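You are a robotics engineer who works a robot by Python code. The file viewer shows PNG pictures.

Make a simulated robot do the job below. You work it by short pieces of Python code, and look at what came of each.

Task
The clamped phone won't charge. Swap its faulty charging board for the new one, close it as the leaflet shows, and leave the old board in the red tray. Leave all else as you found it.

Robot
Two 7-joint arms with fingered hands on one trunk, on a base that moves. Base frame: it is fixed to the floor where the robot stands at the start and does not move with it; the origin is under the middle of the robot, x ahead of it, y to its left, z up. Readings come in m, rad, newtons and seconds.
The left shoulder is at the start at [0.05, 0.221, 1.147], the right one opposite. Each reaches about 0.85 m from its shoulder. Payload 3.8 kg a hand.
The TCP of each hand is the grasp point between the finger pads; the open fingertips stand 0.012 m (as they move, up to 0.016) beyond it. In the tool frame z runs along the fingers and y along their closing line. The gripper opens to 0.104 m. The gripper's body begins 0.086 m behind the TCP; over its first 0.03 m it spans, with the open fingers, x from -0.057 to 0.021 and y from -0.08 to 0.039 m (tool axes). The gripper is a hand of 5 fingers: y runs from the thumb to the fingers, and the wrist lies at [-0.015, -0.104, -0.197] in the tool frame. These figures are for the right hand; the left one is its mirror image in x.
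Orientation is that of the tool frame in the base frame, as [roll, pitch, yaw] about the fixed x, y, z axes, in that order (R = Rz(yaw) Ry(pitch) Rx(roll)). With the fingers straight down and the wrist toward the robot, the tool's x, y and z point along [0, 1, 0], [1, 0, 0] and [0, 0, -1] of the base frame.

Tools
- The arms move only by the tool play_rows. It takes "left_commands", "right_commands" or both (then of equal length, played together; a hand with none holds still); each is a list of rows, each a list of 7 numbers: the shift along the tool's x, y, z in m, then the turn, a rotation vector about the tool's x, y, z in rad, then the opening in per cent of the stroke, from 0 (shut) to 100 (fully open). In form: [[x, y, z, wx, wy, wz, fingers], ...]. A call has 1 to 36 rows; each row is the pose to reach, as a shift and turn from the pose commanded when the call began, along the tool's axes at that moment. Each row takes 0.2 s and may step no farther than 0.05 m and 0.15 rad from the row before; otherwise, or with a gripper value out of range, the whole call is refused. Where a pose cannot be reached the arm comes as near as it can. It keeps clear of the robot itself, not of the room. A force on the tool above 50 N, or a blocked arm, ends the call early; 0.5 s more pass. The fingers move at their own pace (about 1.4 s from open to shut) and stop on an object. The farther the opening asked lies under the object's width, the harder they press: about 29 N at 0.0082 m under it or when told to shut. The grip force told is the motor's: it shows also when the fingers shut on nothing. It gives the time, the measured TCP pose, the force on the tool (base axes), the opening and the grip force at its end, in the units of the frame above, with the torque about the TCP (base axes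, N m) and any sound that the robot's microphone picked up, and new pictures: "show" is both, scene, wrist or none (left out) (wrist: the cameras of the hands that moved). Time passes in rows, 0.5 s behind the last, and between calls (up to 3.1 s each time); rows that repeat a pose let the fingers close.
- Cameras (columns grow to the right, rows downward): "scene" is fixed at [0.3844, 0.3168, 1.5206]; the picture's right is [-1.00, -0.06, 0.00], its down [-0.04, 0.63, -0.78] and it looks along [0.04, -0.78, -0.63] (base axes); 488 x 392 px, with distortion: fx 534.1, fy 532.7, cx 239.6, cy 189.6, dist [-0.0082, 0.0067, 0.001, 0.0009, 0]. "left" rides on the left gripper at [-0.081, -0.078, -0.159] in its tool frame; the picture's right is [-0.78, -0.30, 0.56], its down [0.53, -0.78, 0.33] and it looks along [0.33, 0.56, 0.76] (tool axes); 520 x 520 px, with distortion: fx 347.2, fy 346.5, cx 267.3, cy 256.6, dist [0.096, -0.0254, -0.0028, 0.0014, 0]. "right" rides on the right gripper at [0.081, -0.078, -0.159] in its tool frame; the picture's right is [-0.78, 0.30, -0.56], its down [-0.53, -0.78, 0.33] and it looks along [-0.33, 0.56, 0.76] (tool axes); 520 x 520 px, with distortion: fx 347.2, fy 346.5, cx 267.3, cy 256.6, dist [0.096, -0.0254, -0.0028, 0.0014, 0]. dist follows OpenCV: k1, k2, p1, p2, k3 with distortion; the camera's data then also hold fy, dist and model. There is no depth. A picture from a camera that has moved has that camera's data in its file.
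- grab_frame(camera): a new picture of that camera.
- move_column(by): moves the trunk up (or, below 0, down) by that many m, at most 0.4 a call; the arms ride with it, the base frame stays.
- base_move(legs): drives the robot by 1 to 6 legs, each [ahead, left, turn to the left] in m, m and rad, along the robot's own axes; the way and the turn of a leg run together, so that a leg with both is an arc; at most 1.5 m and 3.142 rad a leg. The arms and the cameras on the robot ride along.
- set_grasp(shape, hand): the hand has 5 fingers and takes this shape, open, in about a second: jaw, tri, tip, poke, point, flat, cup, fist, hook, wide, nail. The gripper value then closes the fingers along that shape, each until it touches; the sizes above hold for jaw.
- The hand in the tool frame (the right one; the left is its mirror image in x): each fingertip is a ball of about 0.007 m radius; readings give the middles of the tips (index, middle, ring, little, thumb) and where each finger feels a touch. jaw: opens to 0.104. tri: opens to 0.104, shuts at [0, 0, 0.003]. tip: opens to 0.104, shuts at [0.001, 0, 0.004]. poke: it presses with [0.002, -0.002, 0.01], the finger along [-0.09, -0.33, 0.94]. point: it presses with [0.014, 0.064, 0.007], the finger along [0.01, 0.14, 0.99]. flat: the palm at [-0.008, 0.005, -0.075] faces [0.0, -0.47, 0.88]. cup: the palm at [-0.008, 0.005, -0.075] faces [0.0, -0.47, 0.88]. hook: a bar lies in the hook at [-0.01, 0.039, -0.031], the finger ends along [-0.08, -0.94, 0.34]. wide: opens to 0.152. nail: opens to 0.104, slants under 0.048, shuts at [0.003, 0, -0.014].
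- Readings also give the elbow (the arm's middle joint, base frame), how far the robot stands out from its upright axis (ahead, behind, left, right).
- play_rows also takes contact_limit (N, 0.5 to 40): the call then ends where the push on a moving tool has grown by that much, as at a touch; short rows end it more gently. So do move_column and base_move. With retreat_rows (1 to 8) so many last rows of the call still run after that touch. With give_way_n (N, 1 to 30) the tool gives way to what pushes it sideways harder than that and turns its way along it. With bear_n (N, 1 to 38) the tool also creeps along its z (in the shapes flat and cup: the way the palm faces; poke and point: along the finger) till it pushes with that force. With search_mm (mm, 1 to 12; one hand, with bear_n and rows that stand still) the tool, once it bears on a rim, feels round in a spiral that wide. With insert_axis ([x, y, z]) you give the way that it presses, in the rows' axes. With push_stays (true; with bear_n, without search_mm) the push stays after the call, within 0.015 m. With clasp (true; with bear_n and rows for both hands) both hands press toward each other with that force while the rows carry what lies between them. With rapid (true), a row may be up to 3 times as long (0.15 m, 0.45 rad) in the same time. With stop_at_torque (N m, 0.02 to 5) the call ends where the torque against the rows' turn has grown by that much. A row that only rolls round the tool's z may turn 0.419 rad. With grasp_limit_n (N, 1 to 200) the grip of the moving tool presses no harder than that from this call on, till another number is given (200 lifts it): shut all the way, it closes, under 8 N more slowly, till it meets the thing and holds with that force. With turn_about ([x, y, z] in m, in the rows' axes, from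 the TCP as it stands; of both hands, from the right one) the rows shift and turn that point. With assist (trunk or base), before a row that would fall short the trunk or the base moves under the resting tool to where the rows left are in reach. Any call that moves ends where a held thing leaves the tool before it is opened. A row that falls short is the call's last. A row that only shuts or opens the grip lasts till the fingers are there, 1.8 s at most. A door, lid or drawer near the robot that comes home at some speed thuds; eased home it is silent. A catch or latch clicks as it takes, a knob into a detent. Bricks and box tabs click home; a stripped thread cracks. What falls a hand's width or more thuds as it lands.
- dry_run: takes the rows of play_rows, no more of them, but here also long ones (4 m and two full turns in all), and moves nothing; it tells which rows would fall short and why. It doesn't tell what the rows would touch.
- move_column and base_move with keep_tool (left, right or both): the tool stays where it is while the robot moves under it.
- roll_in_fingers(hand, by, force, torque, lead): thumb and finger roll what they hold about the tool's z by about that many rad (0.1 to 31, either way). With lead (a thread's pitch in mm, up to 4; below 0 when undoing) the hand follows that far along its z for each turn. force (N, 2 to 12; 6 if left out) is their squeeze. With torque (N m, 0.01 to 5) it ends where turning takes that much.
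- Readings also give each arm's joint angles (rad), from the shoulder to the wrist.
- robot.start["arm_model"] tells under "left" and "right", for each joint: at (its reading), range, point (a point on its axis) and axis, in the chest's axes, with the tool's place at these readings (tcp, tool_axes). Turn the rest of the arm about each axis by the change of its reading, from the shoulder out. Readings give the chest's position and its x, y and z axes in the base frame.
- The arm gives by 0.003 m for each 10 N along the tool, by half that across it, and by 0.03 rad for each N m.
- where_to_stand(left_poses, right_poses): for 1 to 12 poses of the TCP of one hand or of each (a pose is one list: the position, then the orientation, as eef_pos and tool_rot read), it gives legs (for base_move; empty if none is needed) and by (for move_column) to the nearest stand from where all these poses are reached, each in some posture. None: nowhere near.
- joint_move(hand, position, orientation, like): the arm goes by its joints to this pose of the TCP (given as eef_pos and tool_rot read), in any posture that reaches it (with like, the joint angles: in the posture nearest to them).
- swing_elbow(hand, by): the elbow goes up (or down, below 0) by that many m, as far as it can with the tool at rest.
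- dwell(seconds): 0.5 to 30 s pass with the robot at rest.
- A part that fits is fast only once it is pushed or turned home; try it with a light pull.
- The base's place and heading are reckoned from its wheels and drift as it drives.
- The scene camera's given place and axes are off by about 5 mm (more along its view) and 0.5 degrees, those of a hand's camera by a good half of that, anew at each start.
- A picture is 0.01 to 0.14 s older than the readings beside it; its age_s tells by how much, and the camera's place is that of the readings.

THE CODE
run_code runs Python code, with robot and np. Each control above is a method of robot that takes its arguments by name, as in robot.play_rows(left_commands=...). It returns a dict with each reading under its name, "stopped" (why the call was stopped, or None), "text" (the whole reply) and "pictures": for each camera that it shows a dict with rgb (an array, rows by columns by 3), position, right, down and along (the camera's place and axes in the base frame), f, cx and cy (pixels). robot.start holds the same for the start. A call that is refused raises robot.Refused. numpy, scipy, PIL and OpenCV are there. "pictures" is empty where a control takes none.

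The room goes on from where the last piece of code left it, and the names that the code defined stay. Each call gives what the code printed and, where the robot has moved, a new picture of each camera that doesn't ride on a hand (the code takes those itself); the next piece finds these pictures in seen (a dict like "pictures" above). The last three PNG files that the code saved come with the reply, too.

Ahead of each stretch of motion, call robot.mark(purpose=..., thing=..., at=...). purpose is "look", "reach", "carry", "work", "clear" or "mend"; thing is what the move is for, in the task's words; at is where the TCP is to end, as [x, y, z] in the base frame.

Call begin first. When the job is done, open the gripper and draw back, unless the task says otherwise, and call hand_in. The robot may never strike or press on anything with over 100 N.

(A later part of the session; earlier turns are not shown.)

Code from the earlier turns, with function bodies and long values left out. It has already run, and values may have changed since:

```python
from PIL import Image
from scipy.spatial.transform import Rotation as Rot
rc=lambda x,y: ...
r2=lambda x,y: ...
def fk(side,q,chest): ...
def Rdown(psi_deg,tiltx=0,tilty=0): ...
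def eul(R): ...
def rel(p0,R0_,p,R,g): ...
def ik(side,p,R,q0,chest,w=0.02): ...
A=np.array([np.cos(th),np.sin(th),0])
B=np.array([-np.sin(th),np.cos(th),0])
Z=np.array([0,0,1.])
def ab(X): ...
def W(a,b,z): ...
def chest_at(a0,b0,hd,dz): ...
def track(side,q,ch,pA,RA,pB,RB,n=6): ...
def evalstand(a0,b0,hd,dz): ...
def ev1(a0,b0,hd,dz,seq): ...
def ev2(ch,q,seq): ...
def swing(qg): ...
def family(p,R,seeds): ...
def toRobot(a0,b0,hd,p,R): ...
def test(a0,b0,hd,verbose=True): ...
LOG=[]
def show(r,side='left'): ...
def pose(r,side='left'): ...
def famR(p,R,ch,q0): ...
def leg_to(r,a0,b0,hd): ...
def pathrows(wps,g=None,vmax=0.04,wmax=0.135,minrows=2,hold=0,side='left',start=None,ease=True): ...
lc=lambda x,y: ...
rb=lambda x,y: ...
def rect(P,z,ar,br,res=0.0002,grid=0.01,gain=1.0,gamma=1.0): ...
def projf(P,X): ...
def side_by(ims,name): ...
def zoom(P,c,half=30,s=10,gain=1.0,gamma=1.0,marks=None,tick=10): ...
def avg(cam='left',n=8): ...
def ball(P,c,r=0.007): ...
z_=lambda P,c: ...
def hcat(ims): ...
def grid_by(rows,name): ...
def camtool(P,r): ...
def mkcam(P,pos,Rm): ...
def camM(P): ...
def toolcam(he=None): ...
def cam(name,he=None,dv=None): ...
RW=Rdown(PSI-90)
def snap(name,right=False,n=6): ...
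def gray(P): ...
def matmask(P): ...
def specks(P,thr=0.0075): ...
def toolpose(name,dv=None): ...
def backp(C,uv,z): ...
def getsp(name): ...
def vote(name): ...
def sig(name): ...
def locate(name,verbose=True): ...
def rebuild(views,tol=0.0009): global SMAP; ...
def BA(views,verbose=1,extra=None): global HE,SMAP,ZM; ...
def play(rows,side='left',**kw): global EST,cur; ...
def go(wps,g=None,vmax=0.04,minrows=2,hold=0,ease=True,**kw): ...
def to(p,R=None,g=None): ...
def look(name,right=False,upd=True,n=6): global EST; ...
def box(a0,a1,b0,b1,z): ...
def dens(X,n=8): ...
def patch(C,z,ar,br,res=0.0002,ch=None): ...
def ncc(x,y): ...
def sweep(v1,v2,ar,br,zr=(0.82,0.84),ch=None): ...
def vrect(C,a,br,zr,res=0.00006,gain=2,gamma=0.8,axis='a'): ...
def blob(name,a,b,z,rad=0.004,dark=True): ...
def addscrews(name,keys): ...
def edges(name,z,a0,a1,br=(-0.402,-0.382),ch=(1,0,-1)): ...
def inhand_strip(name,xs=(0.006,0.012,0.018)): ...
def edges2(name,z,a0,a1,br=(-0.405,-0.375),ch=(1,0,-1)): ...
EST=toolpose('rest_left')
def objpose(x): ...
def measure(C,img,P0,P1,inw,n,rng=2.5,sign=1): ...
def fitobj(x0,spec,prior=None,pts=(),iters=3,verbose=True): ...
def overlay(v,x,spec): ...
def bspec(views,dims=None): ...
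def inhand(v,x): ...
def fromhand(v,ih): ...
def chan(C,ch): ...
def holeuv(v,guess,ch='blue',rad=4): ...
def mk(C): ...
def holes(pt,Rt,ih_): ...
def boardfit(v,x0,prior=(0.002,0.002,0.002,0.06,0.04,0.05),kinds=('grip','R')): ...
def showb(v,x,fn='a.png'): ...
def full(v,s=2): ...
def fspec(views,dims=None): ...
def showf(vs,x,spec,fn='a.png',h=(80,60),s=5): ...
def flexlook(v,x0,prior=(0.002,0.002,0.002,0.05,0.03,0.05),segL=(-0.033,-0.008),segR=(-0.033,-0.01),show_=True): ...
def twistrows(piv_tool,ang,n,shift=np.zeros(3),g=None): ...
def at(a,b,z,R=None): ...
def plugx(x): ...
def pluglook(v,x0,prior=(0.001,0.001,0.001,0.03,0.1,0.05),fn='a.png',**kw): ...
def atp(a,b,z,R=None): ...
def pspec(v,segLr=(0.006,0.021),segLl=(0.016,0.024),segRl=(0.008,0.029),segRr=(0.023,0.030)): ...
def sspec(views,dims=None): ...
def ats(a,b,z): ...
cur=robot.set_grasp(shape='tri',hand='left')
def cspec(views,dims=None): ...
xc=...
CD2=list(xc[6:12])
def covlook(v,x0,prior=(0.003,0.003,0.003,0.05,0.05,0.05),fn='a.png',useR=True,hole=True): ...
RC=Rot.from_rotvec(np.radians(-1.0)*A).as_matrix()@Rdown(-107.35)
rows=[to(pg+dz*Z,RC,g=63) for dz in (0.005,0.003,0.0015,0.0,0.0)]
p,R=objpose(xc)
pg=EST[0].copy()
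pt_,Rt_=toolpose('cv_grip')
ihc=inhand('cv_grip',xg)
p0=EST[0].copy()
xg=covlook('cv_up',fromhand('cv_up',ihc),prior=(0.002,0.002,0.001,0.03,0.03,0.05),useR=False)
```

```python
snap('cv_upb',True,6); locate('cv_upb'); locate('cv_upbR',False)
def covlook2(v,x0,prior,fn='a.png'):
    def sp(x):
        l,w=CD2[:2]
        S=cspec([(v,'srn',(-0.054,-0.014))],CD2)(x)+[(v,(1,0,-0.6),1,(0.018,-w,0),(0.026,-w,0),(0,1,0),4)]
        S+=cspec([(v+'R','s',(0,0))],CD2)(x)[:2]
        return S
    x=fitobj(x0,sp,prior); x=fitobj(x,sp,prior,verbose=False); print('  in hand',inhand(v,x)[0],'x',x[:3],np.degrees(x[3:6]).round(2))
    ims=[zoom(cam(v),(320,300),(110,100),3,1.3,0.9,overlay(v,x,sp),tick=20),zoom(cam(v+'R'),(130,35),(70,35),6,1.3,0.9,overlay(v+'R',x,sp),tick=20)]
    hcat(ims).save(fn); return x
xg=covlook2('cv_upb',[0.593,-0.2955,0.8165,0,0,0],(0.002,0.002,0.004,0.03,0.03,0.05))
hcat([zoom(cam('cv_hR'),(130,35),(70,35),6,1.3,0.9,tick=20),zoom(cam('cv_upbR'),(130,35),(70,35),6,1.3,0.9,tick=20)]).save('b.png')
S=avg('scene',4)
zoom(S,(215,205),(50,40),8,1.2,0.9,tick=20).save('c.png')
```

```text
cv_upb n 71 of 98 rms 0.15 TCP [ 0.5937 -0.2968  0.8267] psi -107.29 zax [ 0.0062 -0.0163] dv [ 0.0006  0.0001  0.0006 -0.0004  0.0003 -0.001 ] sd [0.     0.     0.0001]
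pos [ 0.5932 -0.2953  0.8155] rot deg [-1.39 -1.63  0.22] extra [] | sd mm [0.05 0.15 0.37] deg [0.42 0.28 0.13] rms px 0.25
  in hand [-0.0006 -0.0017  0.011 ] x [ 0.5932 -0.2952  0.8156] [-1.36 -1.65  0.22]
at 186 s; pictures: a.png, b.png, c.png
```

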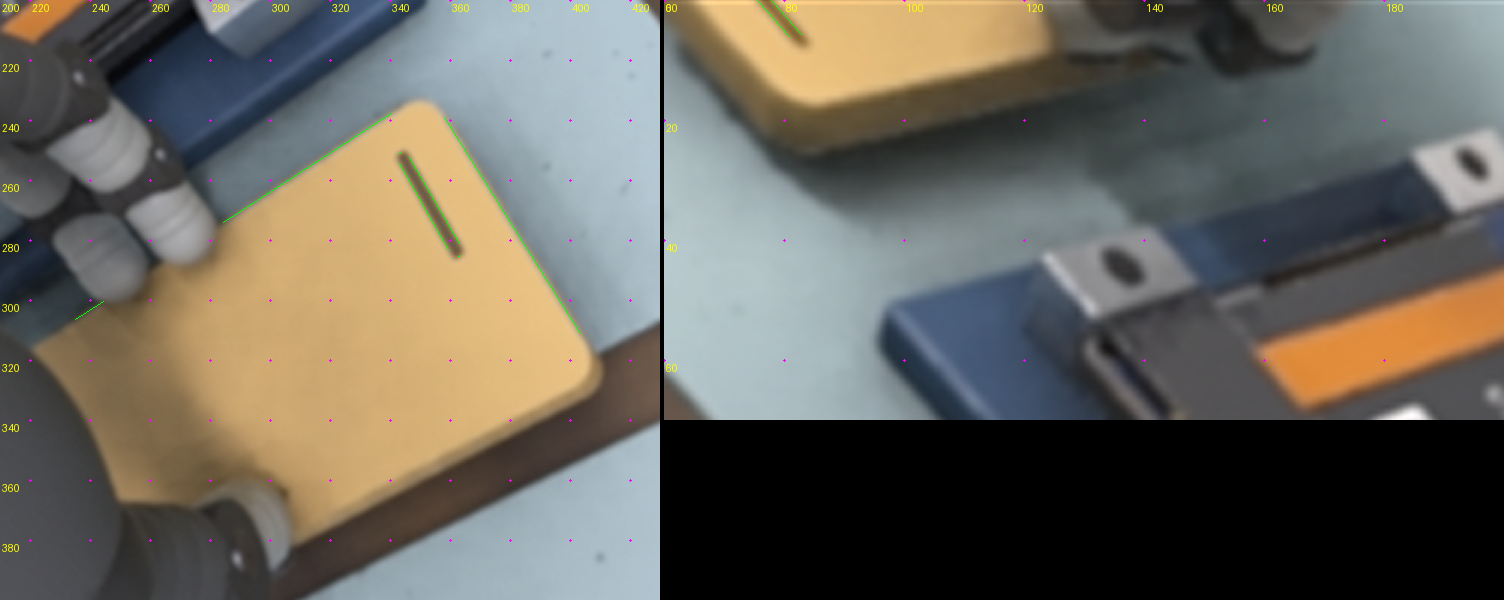

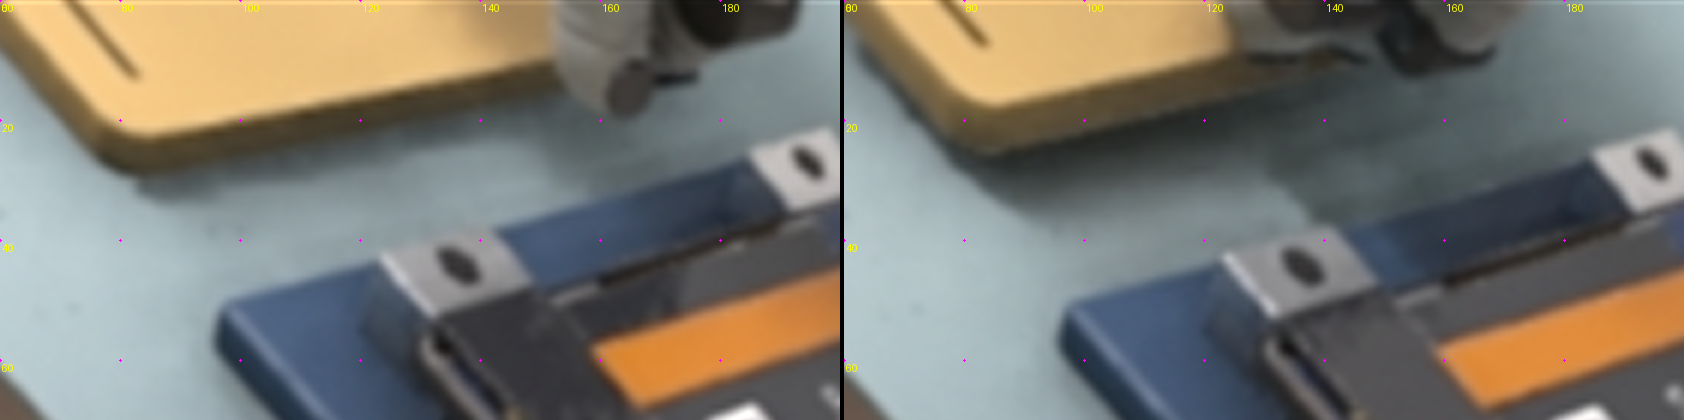

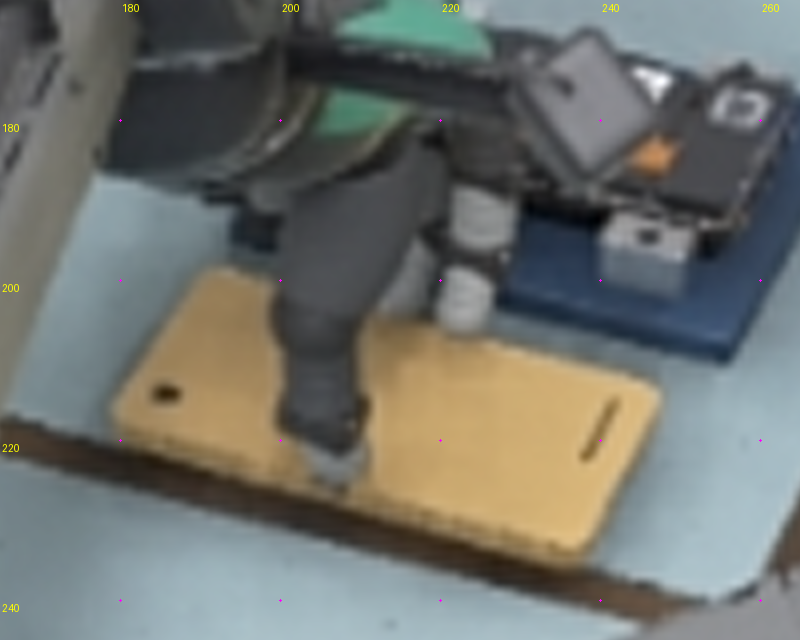

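```python
ihc=inhand('cv_upb',xg)
Rn=Rot.from_rotvec(np.radians(-0.4)*Z).as_matrix()@Rot.from_rotvec(np.radians(1.2)*B).as_matrix()@Rot.from_rotvec(np.radians(1.0)*A).as_matrix()@EST[1]
def atc(a,b,z,R=None):
    R=Rn if R is None else R
    return (W(a,b,z)-R@ihc[0],R)
wps=[atc(0.593,-0.299,0.836),atc(0.593,-0.325,0.8485),atc(0.593,-0.395,0.8490),atc(0.593,-0.4029,0.8465)]
rows=pathrows(wps,None,vmax=0.015,start=EST)
d=robot.dry_run(left_commands=[list(map(float,r)) for r in rows]); print(len(rows),d['text'][:60])
if 'every row is in reach' in d['text']:
    r=play(rows,grasp_limit_n=6)
    print(cur.get('left_touch'),cur['left_fingertips'])
    C=look('cv_h2',right=True)
    xg=covlook('cv_h2',fromhand('cv_h2',ihc))
```

```text
10 every row is in reach
left fingertips at the last pose, as n
t 188.2 stopped None | ab [ 0.594  -0.404   0.8568] psi -107.65 z-axis [-0.017 -0.    -1.   ] | F [-0.2, -0.1, 0.2] M [0.0, -0.02, -0.04] | w 0.0446 gf 6.3
[[-0.0081, 0.0285, 0.0102], [0.0066, 0.0286, 0.0118], None, None, [0.0031, -0.0317, 0.0111]] [[-0.0087, 0.0282, 0.0033], [0.0093, 0.0295, 0.0037], [0.0265, -0.0046, -0.0649], [0.0372, -0.005, -0.0707], [-0.0008, -0.0293, 0.0037]]
cv_h2 n 69 of 114 rms 0.12 TCP [ 0.5935 -0.4043  0.857 ] psi -107.59 zax [-0.0173  0.0019] dv [-0.0001  0.      0.0001  0.0014 -0.0009  0.0007] sd [0.     0.     0.0001]
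   true-EST [-0.2204  0.3187 -0.4826] mm [0.07 0.12 0.11] deg
pos [ 0.5926 -0.4028  0.8458] rot deg [-0.67 -0.12 -0.02] extra [] | sd mm [0.04 0.09 0.06] deg [0.26 0.08 0.08] rms px 0.21
  in hand [-0.0007 -0.0015  0.0113] x [ 0.5926 -0.4028  0.8458] [-0.67 -0.12 -0.02]
at 188 s; pictures: scene, a.png
```

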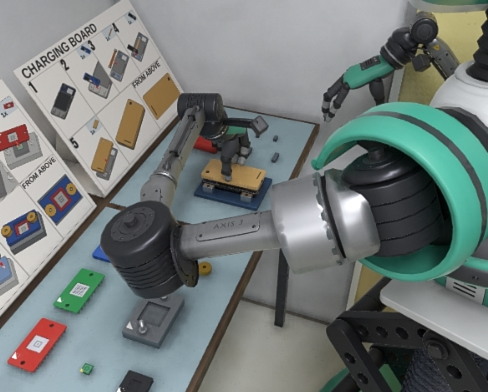

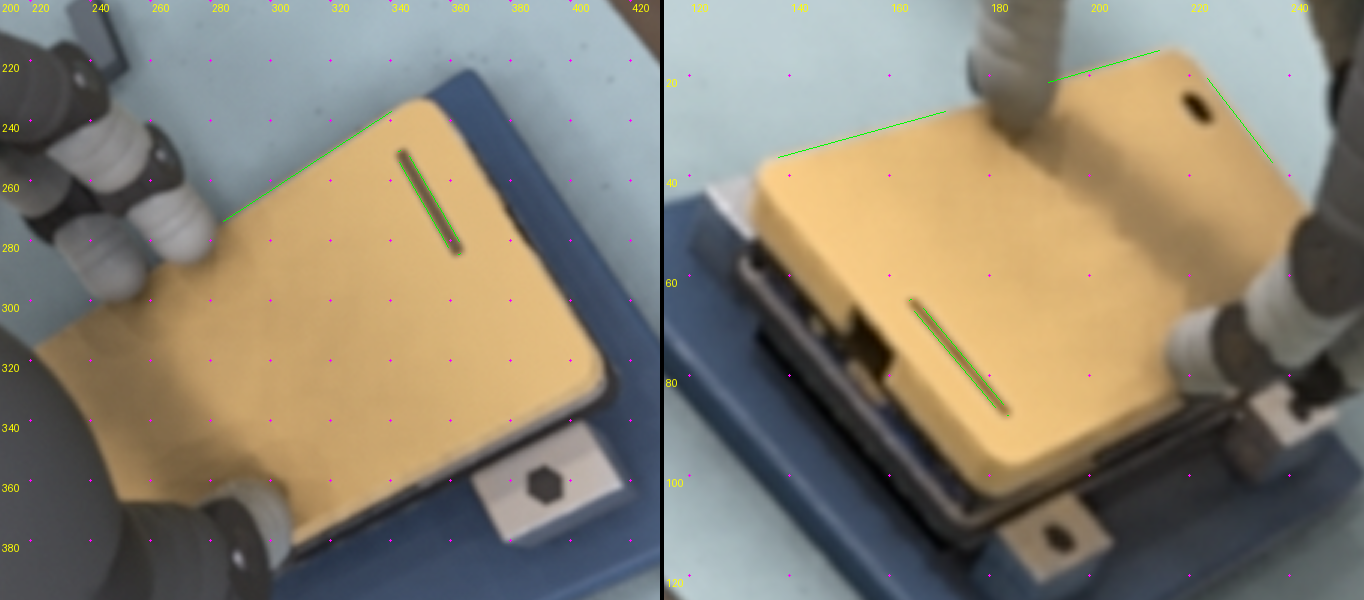

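```python
ihc=inhand('cv_h2',xg)
Rn=Rot.from_rotvec(np.radians(-0.1)*Z).as_matrix()@Rot.from_rotvec(np.radians(0.4)*A).as_matrix()@EST[1]
rows=[to(*atc(0.5929,-0.4029,z)) for z in (0.8440,0.8420,0.8402,0.8392)]
r=play(rows,contact_limit=2.5)
print(cur.get('left_touch'))
C=look('cv_h3',right=True)
xg=covlook('cv_h3',fromhand('cv_h3',ihc))
```

```text
t 189.5 stopped None | ab [ 0.5938 -0.4052  0.8496] psi -107.88 z-axis [-0.018  0.008 -1.   ] | F [-0.4, 0.4, -0.3] M [-0.01, 0.0, -0.03] | w 0.0446 gf 5.7
[[-0.0085, 0.0284, 0.0101], [0.0066, 0.0282, 0.0104], None, None, [0.0038, -0.0308, 0.0104]]
cv_h3 n 74 of 116 rms 0.16 TCP [ 0.5933 -0.405   0.8505] psi -107.93 zax [-0.0191  0.0076] dv [-0.0001 -0.      0.0008  0.0004  0.0011  0.0002] sd [0.     0.     0.0001]
   true-EST [-0.4903 -0.4561  0.0988] mm [-0.05  0.13 -0.24] deg
pos [ 0.5924 -0.4034  0.8393] rot deg [-0.21 -0.1  -0.29] extra [] | sd mm [0.04 0.08 0.06] deg [0.21 0.07 0.07] rms px 0.19
  in hand [-0.0007 -0.0014  0.0113] x [ 0.5924 -0.4034  0.8393] [-0.21 -0.1  -0.29]
at 189 s; pictures: scene, a.png
```

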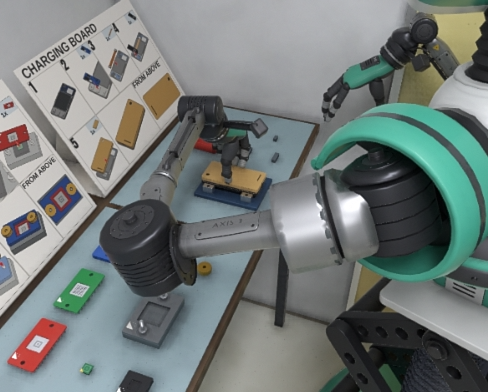

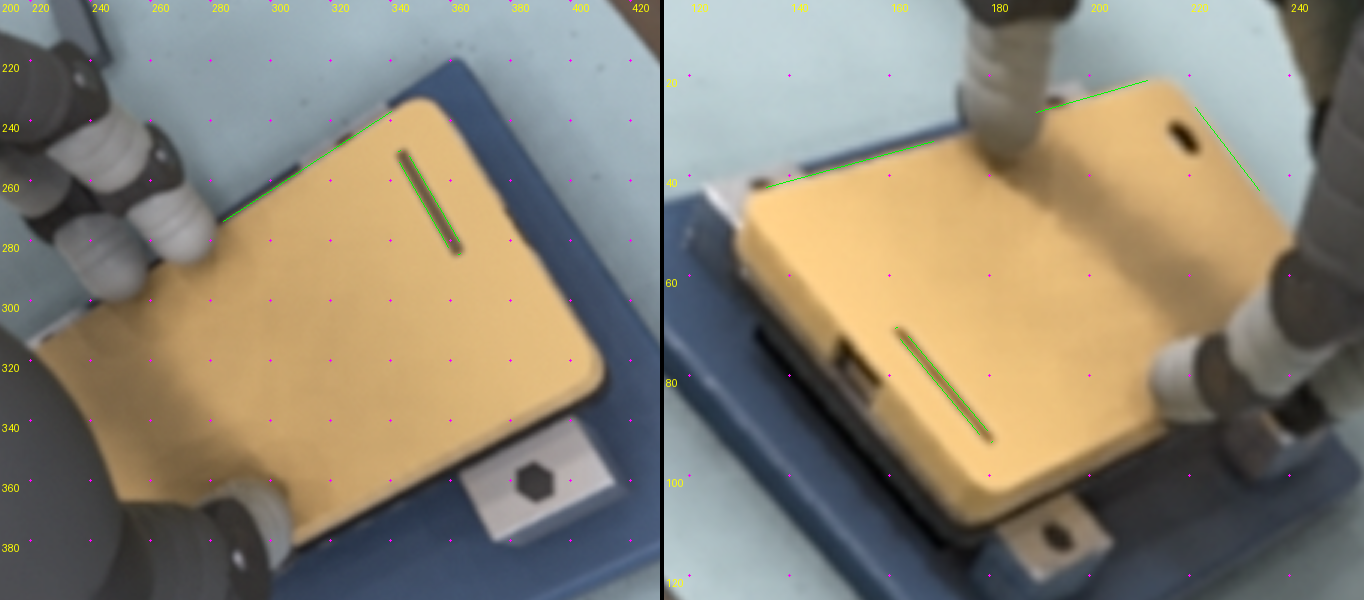

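```python
robot.mark(purpose='work',thing='back cover, press home',at=list(map(float,W(0.5938,-0.4045,0.8455))))
ihc=inhand('cv_h3',xg); Rn=EST[1].copy()
rows=[to(*atc(0.5929,-0.4029,z)) for z in (0.8385,0.8372,0.8360,0.8348,0.8336,0.8336)]
r=play(rows,contact_limit=10)
print(cur.get('left_touch'))
C=look('cv_d1',right=True)
xg=covlook('cv_d1',np.r_[0.5929,-0.4029,0.836,0,0,0])
```

```text
t 190.8 stopped None | ab [ 0.5947 -0.4058  0.8457] psi -108.00 z-axis [-0.018  0.008 -1.   ] | F [-0.6, 0.5, 4.0] M [0.02, -0.01, 0.01] | w 0.0447 gf 6.1
    ['heard: snap']
[[-0.0082, 0.0277, 0.0097], [0.0069, 0.0286, 0.0098], None, None, [0.0023, -0.031, 0.0114]]
cv_d1 n 71 of 118 rms 0.15 TCP [ 0.5938 -0.4042  0.8462] psi -107.95 zax [-0.0181  0.0063] dv [-0.0003  0.0005 -0.0002 -0.0007  0.0005 -0.0004] sd [0.     0.     0.0001]
   true-EST [-0.0003  0.1786  1.3624] mm [-0.09 -0.04 -0.03] deg
pos [ 0.5928 -0.4026  0.8353] rot deg [-0.24 -0.01 -0.27] extra [] | sd mm [0.04 0.08 0.06] deg [0.23 0.08 0.07] rms px 0.17
  in hand [-0.0008 -0.0015  0.0109] x [ 0.5928 -0.4026  0.8353] [-0.25 -0.01 -0.27]
at 191 s; pictures: scene, a.png
```

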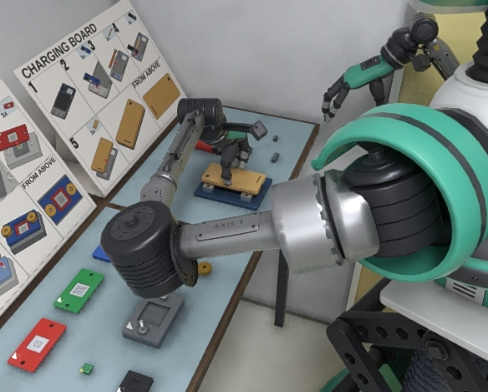

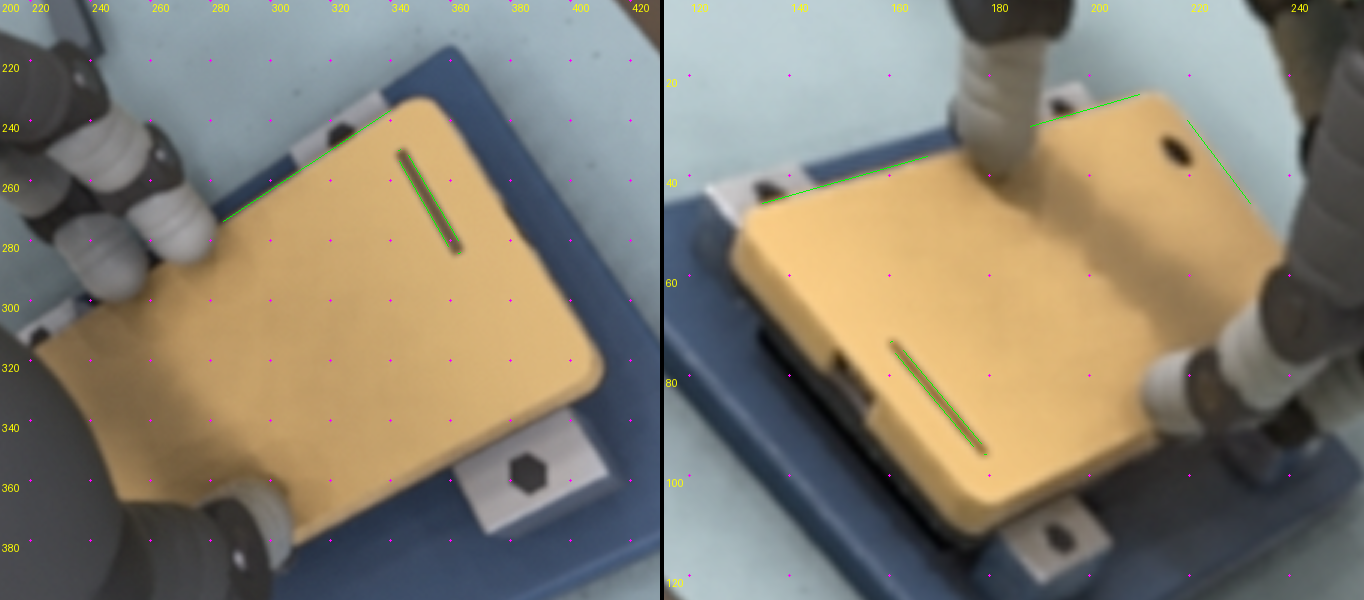

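```python
robot.mark(purpose='work',thing='back cover, light pull to check it is fast',at=list(map(float,EST[0]+0.001*Z)))
p0=EST[0].copy()
r=play([to(p0+0.0014*Z),to(p0+0.0024*Z),to(p0+0.0024*Z),to(p0+0.0024*Z),to(p0+0.0024*Z)])
print(cur.get('left_touch'),cur.get('left_mean force'))
C=look('cv_pull',right=True)
xg=covlook('cv_pull',np.r_[0.5929,-0.4029,0.836,0,0,0])
```

```text
t 193.1 stopped stopped in row 5 (left hand): the held thing left the tool; the commanded pose is now the measured one | ab [ 0.5935 -0.4043  0.8485] psi -107.88 z-axis [-0.018  0.008 -1.   ] | F [0.2, 0.9, 0.8] M [0.04, 0.01, 0.06] | w 0.0353 gf 6.3
    ['stopped in row 5 (left hand): the held thing left the tool; the commanded pose is now the measured one']
None [-0.26, 0.07, -0.87]
cv_pull n 75 of 116 rms 0.17 TCP [ 0.5942 -0.4045  0.8485] psi -107.94 zax [-0.0189  0.0073] dv [ 0.0005 -0.0002 -0.0003  0.0009  0.0004 -0.0007] sd [0.     0.     0.0001]
   true-EST [ 0.6611 -0.1368  0.0246] mm [-0.02  0.07 -0.05] deg
pos [ 0.5928 -0.4027  0.8353] rot deg [-0.07 -0.08 -0.29] extra [] | sd mm [0.04 0.08 0.06] deg [0.22 0.08 0.08] rms px 0.26
  in hand [-0.0011 -0.0016  0.0132] x [ 0.5928 -0.4027  0.8353] [-0.07 -0.08 -0.29]
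at 193 s; pictures: scene, a.png
```

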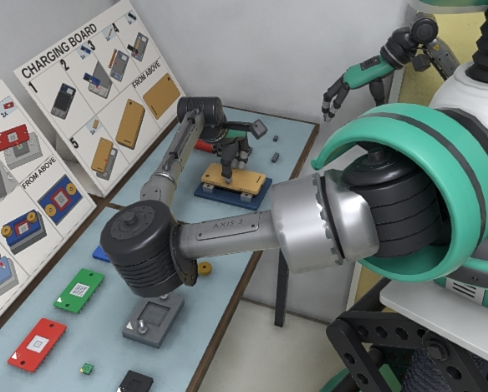

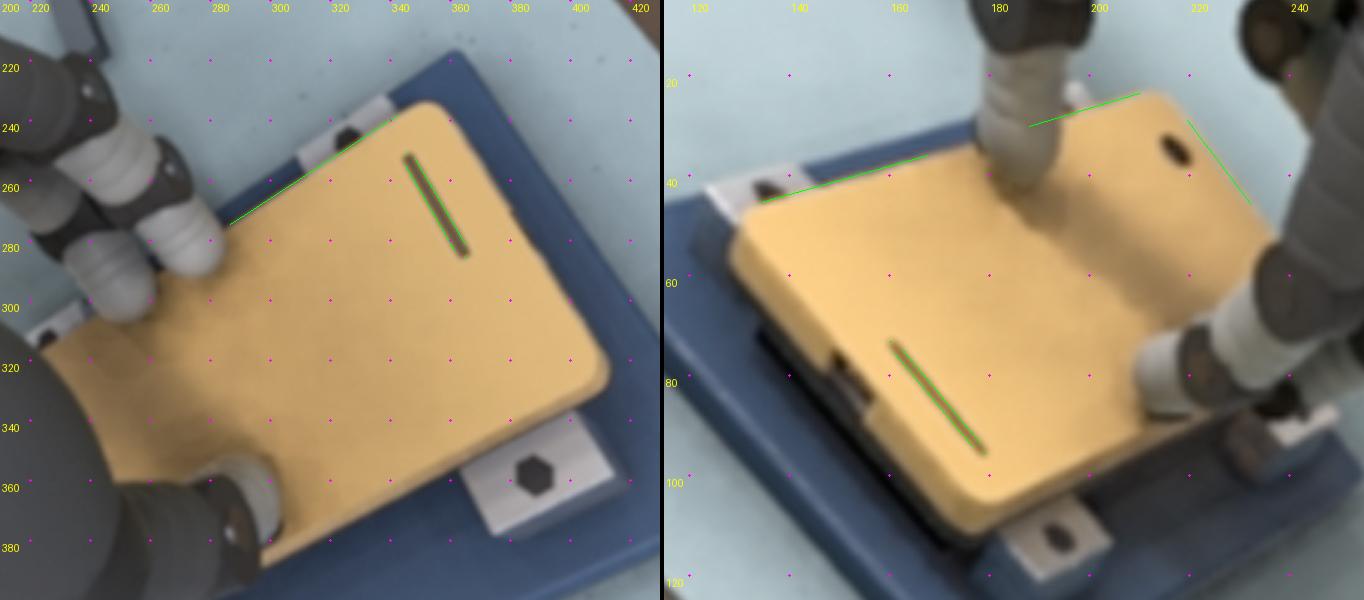

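```python
pe=W(0.555,-0.345,0.945)
robot.mark(purpose='clear',thing='phone, closed',at=list(map(float,pe)))
p0=EST[0].copy()
rows=pathrows([(p0+0.02*Z,EST[1]),(W(0.585,-0.39,0.90),RW),(pe,RW)],100,vmax=0.025,start=EST)
rows=[list(x) for x in rows]; rows[0][6]=34
d=robot.dry_run(left_commands=[list(map(float,r)) for r in rows]); print(len(rows),d['text'][:60])
if 'every row is in reach' in d['text']:
    r=play(rows,grasp_limit_n=200)
    C=look('end',right=True)
    hcat([full('end',1.5),full('endR',1.5)]).save('a.png')
    S=avg('scene',4)
    def im(P): return Image.fromarray(np.asarray(P['rgb'] if isinstance(P,dict) else P).astype(np.uint8)).resize((732,588),Image.BICUBIC)
    hcat([im(robot.start['pictures']['scene']),im(S)]).save('b.png')
    print(cur['left_grip_width'],cur['right_grip_width'])
```

```text
7 every row is in reach
left fingertips at the last pose, as n
t 194.9 stopped None | ab [ 0.5548 -0.3435  0.945 ] psi -106.79 z-axis [ 0.    -0.004 -1.   ] | F [1.0, -0.4, -0.1] M [0.01, 0.01, 0.0] | w 0.097 gf 0.0
end n 38 of 73 rms 0.16 TCP [ 0.5547 -0.3438  0.9449] psi -106.82 zax [-0.0003 -0.0045] dv [ 0.0004  0.     -0.0002  0.0001 -0.0008  0.0001] sd [0.0001 0.0001 0.0002]
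   true-EST [-0.2863  1.2003 -0.0927] mm [-0.24  0.09 -0.02] deg
0.097 0.1036
at 196 s; pictures: scene, a.png, b.png
```

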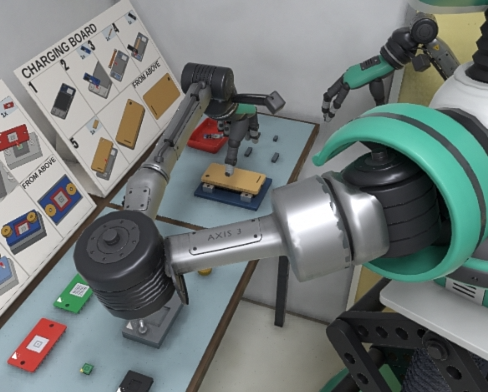

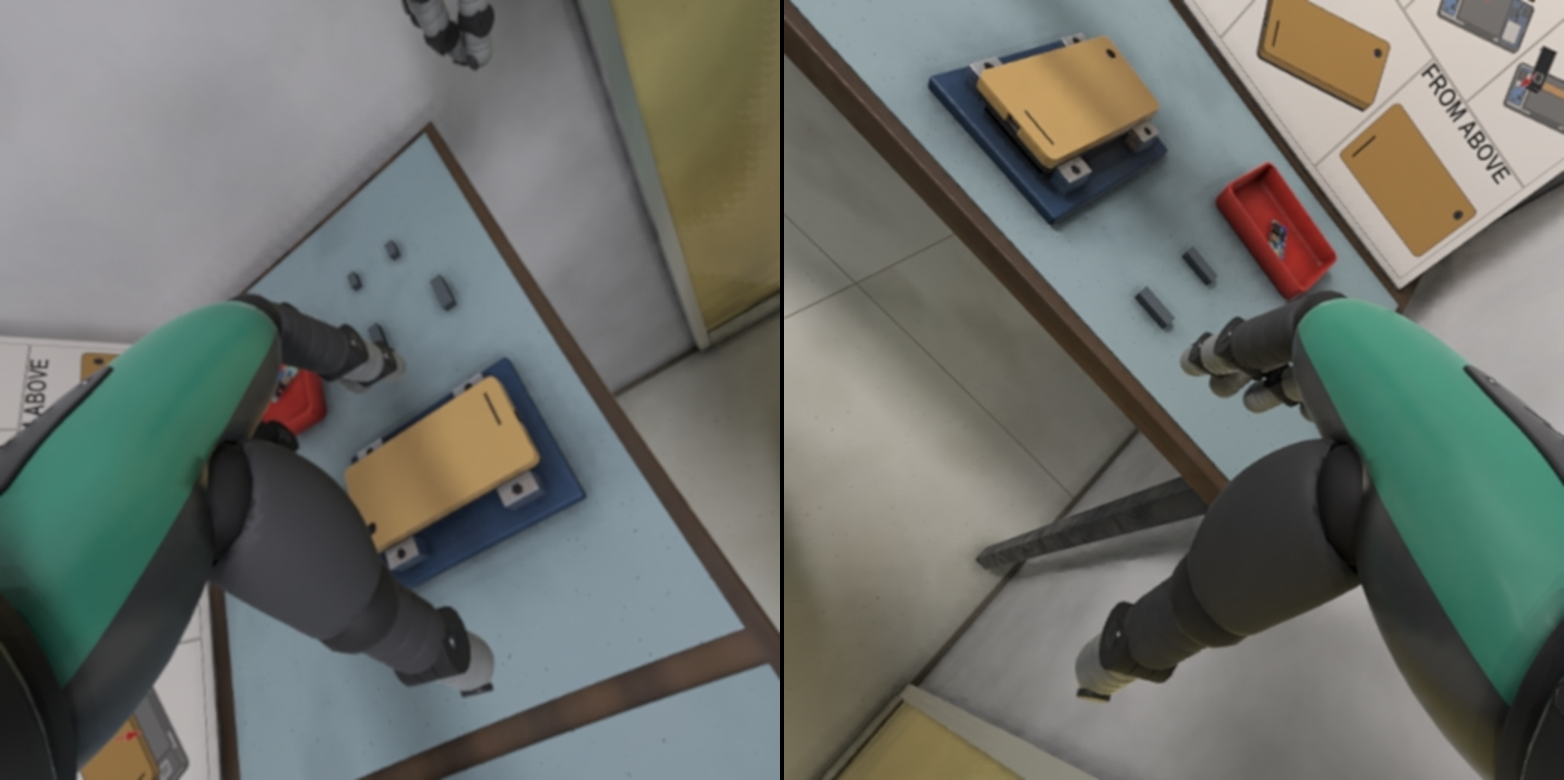

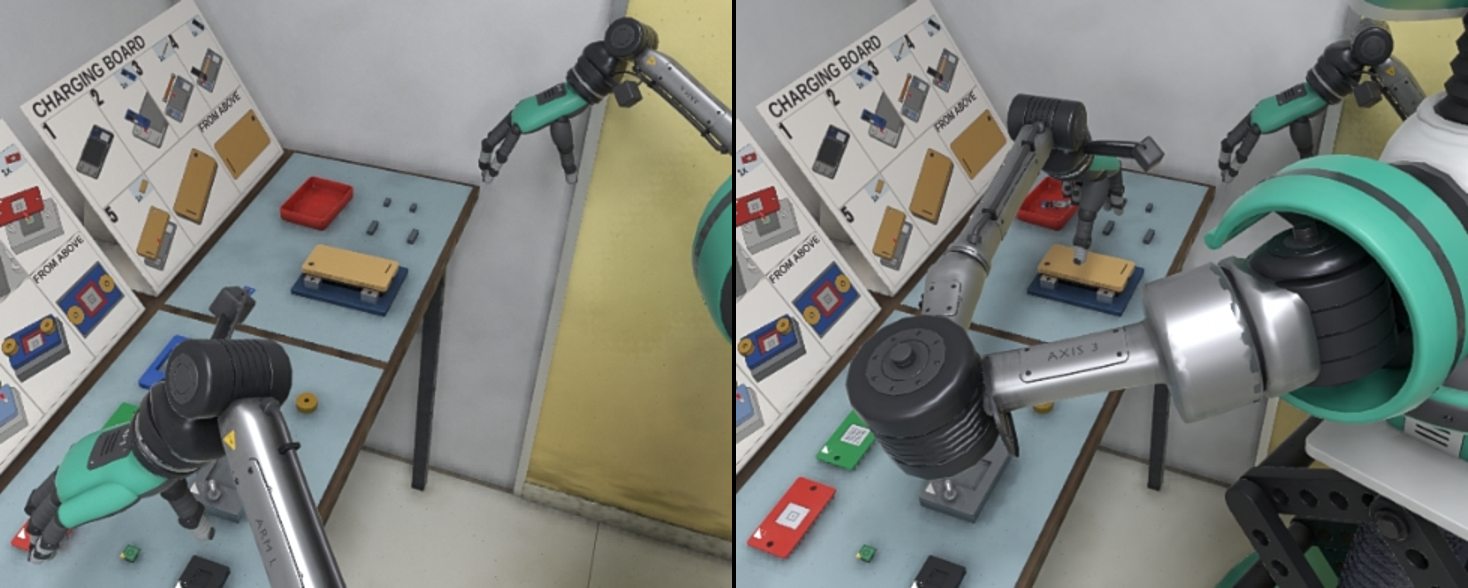

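```python
for r in LOG:
    h=[l for l in r['text'].split('\n') if 'heard' in l]
    if h: print(r['clock'],h)
sp=lambda x: cspec([('end','srn',(-0.054,0.05))],CD2)(x)+cspec([('endR','s',(0,0))],CD2)(x)+[('endR',(1,0,-0.6),1,(-0.054,CD2[1],0),(0.054,CD2[1],0),(0,-1,0),20),('endR',(1,0,-0.6),1,(CD2[0],CD2[1]-0.008,0),(CD2[0],-CD2[1]+0.008,0),(-1,0,0),10)]
x=fitobj([0.593,-0.403,0.8355,0,0,0],sp,(0.003,0.003,0.003,0.05,0.05,0.05))
hcat([zoom(cam(v),(215,110),(130,100),3,1.2,0.9,tick=50) for v in ['hover1R','endR']]).save('a.png')
```

```text
18.3 ['heard: pop']
34.9 ['heard: pop']
57.7 ['heard: pop']
128.5 ['heard: snap']
130.2 ['heard: pop']
157.2 ['heard: snap']
174.4 ['heard: snap']
190.8 ['heard: snap']
pos [ 0.5926 -0.4026  0.8353] rot deg [-0.36 -0.04 -0.27] extra [] | sd mm [0.08 0.09 0.06] deg [0.25 0.07 0.08] rms px 0.29
at 196 s; pictures: a.png
```

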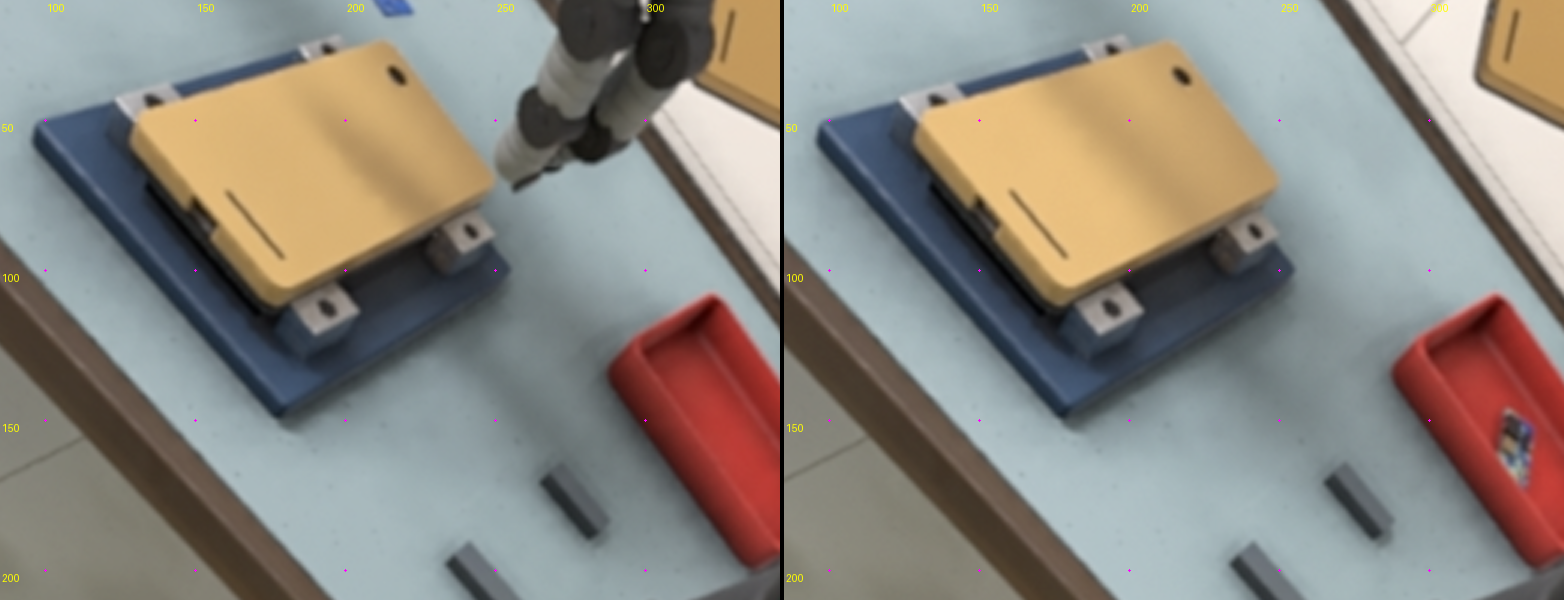

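Request:
hand_in()

```text
Handed in.
```

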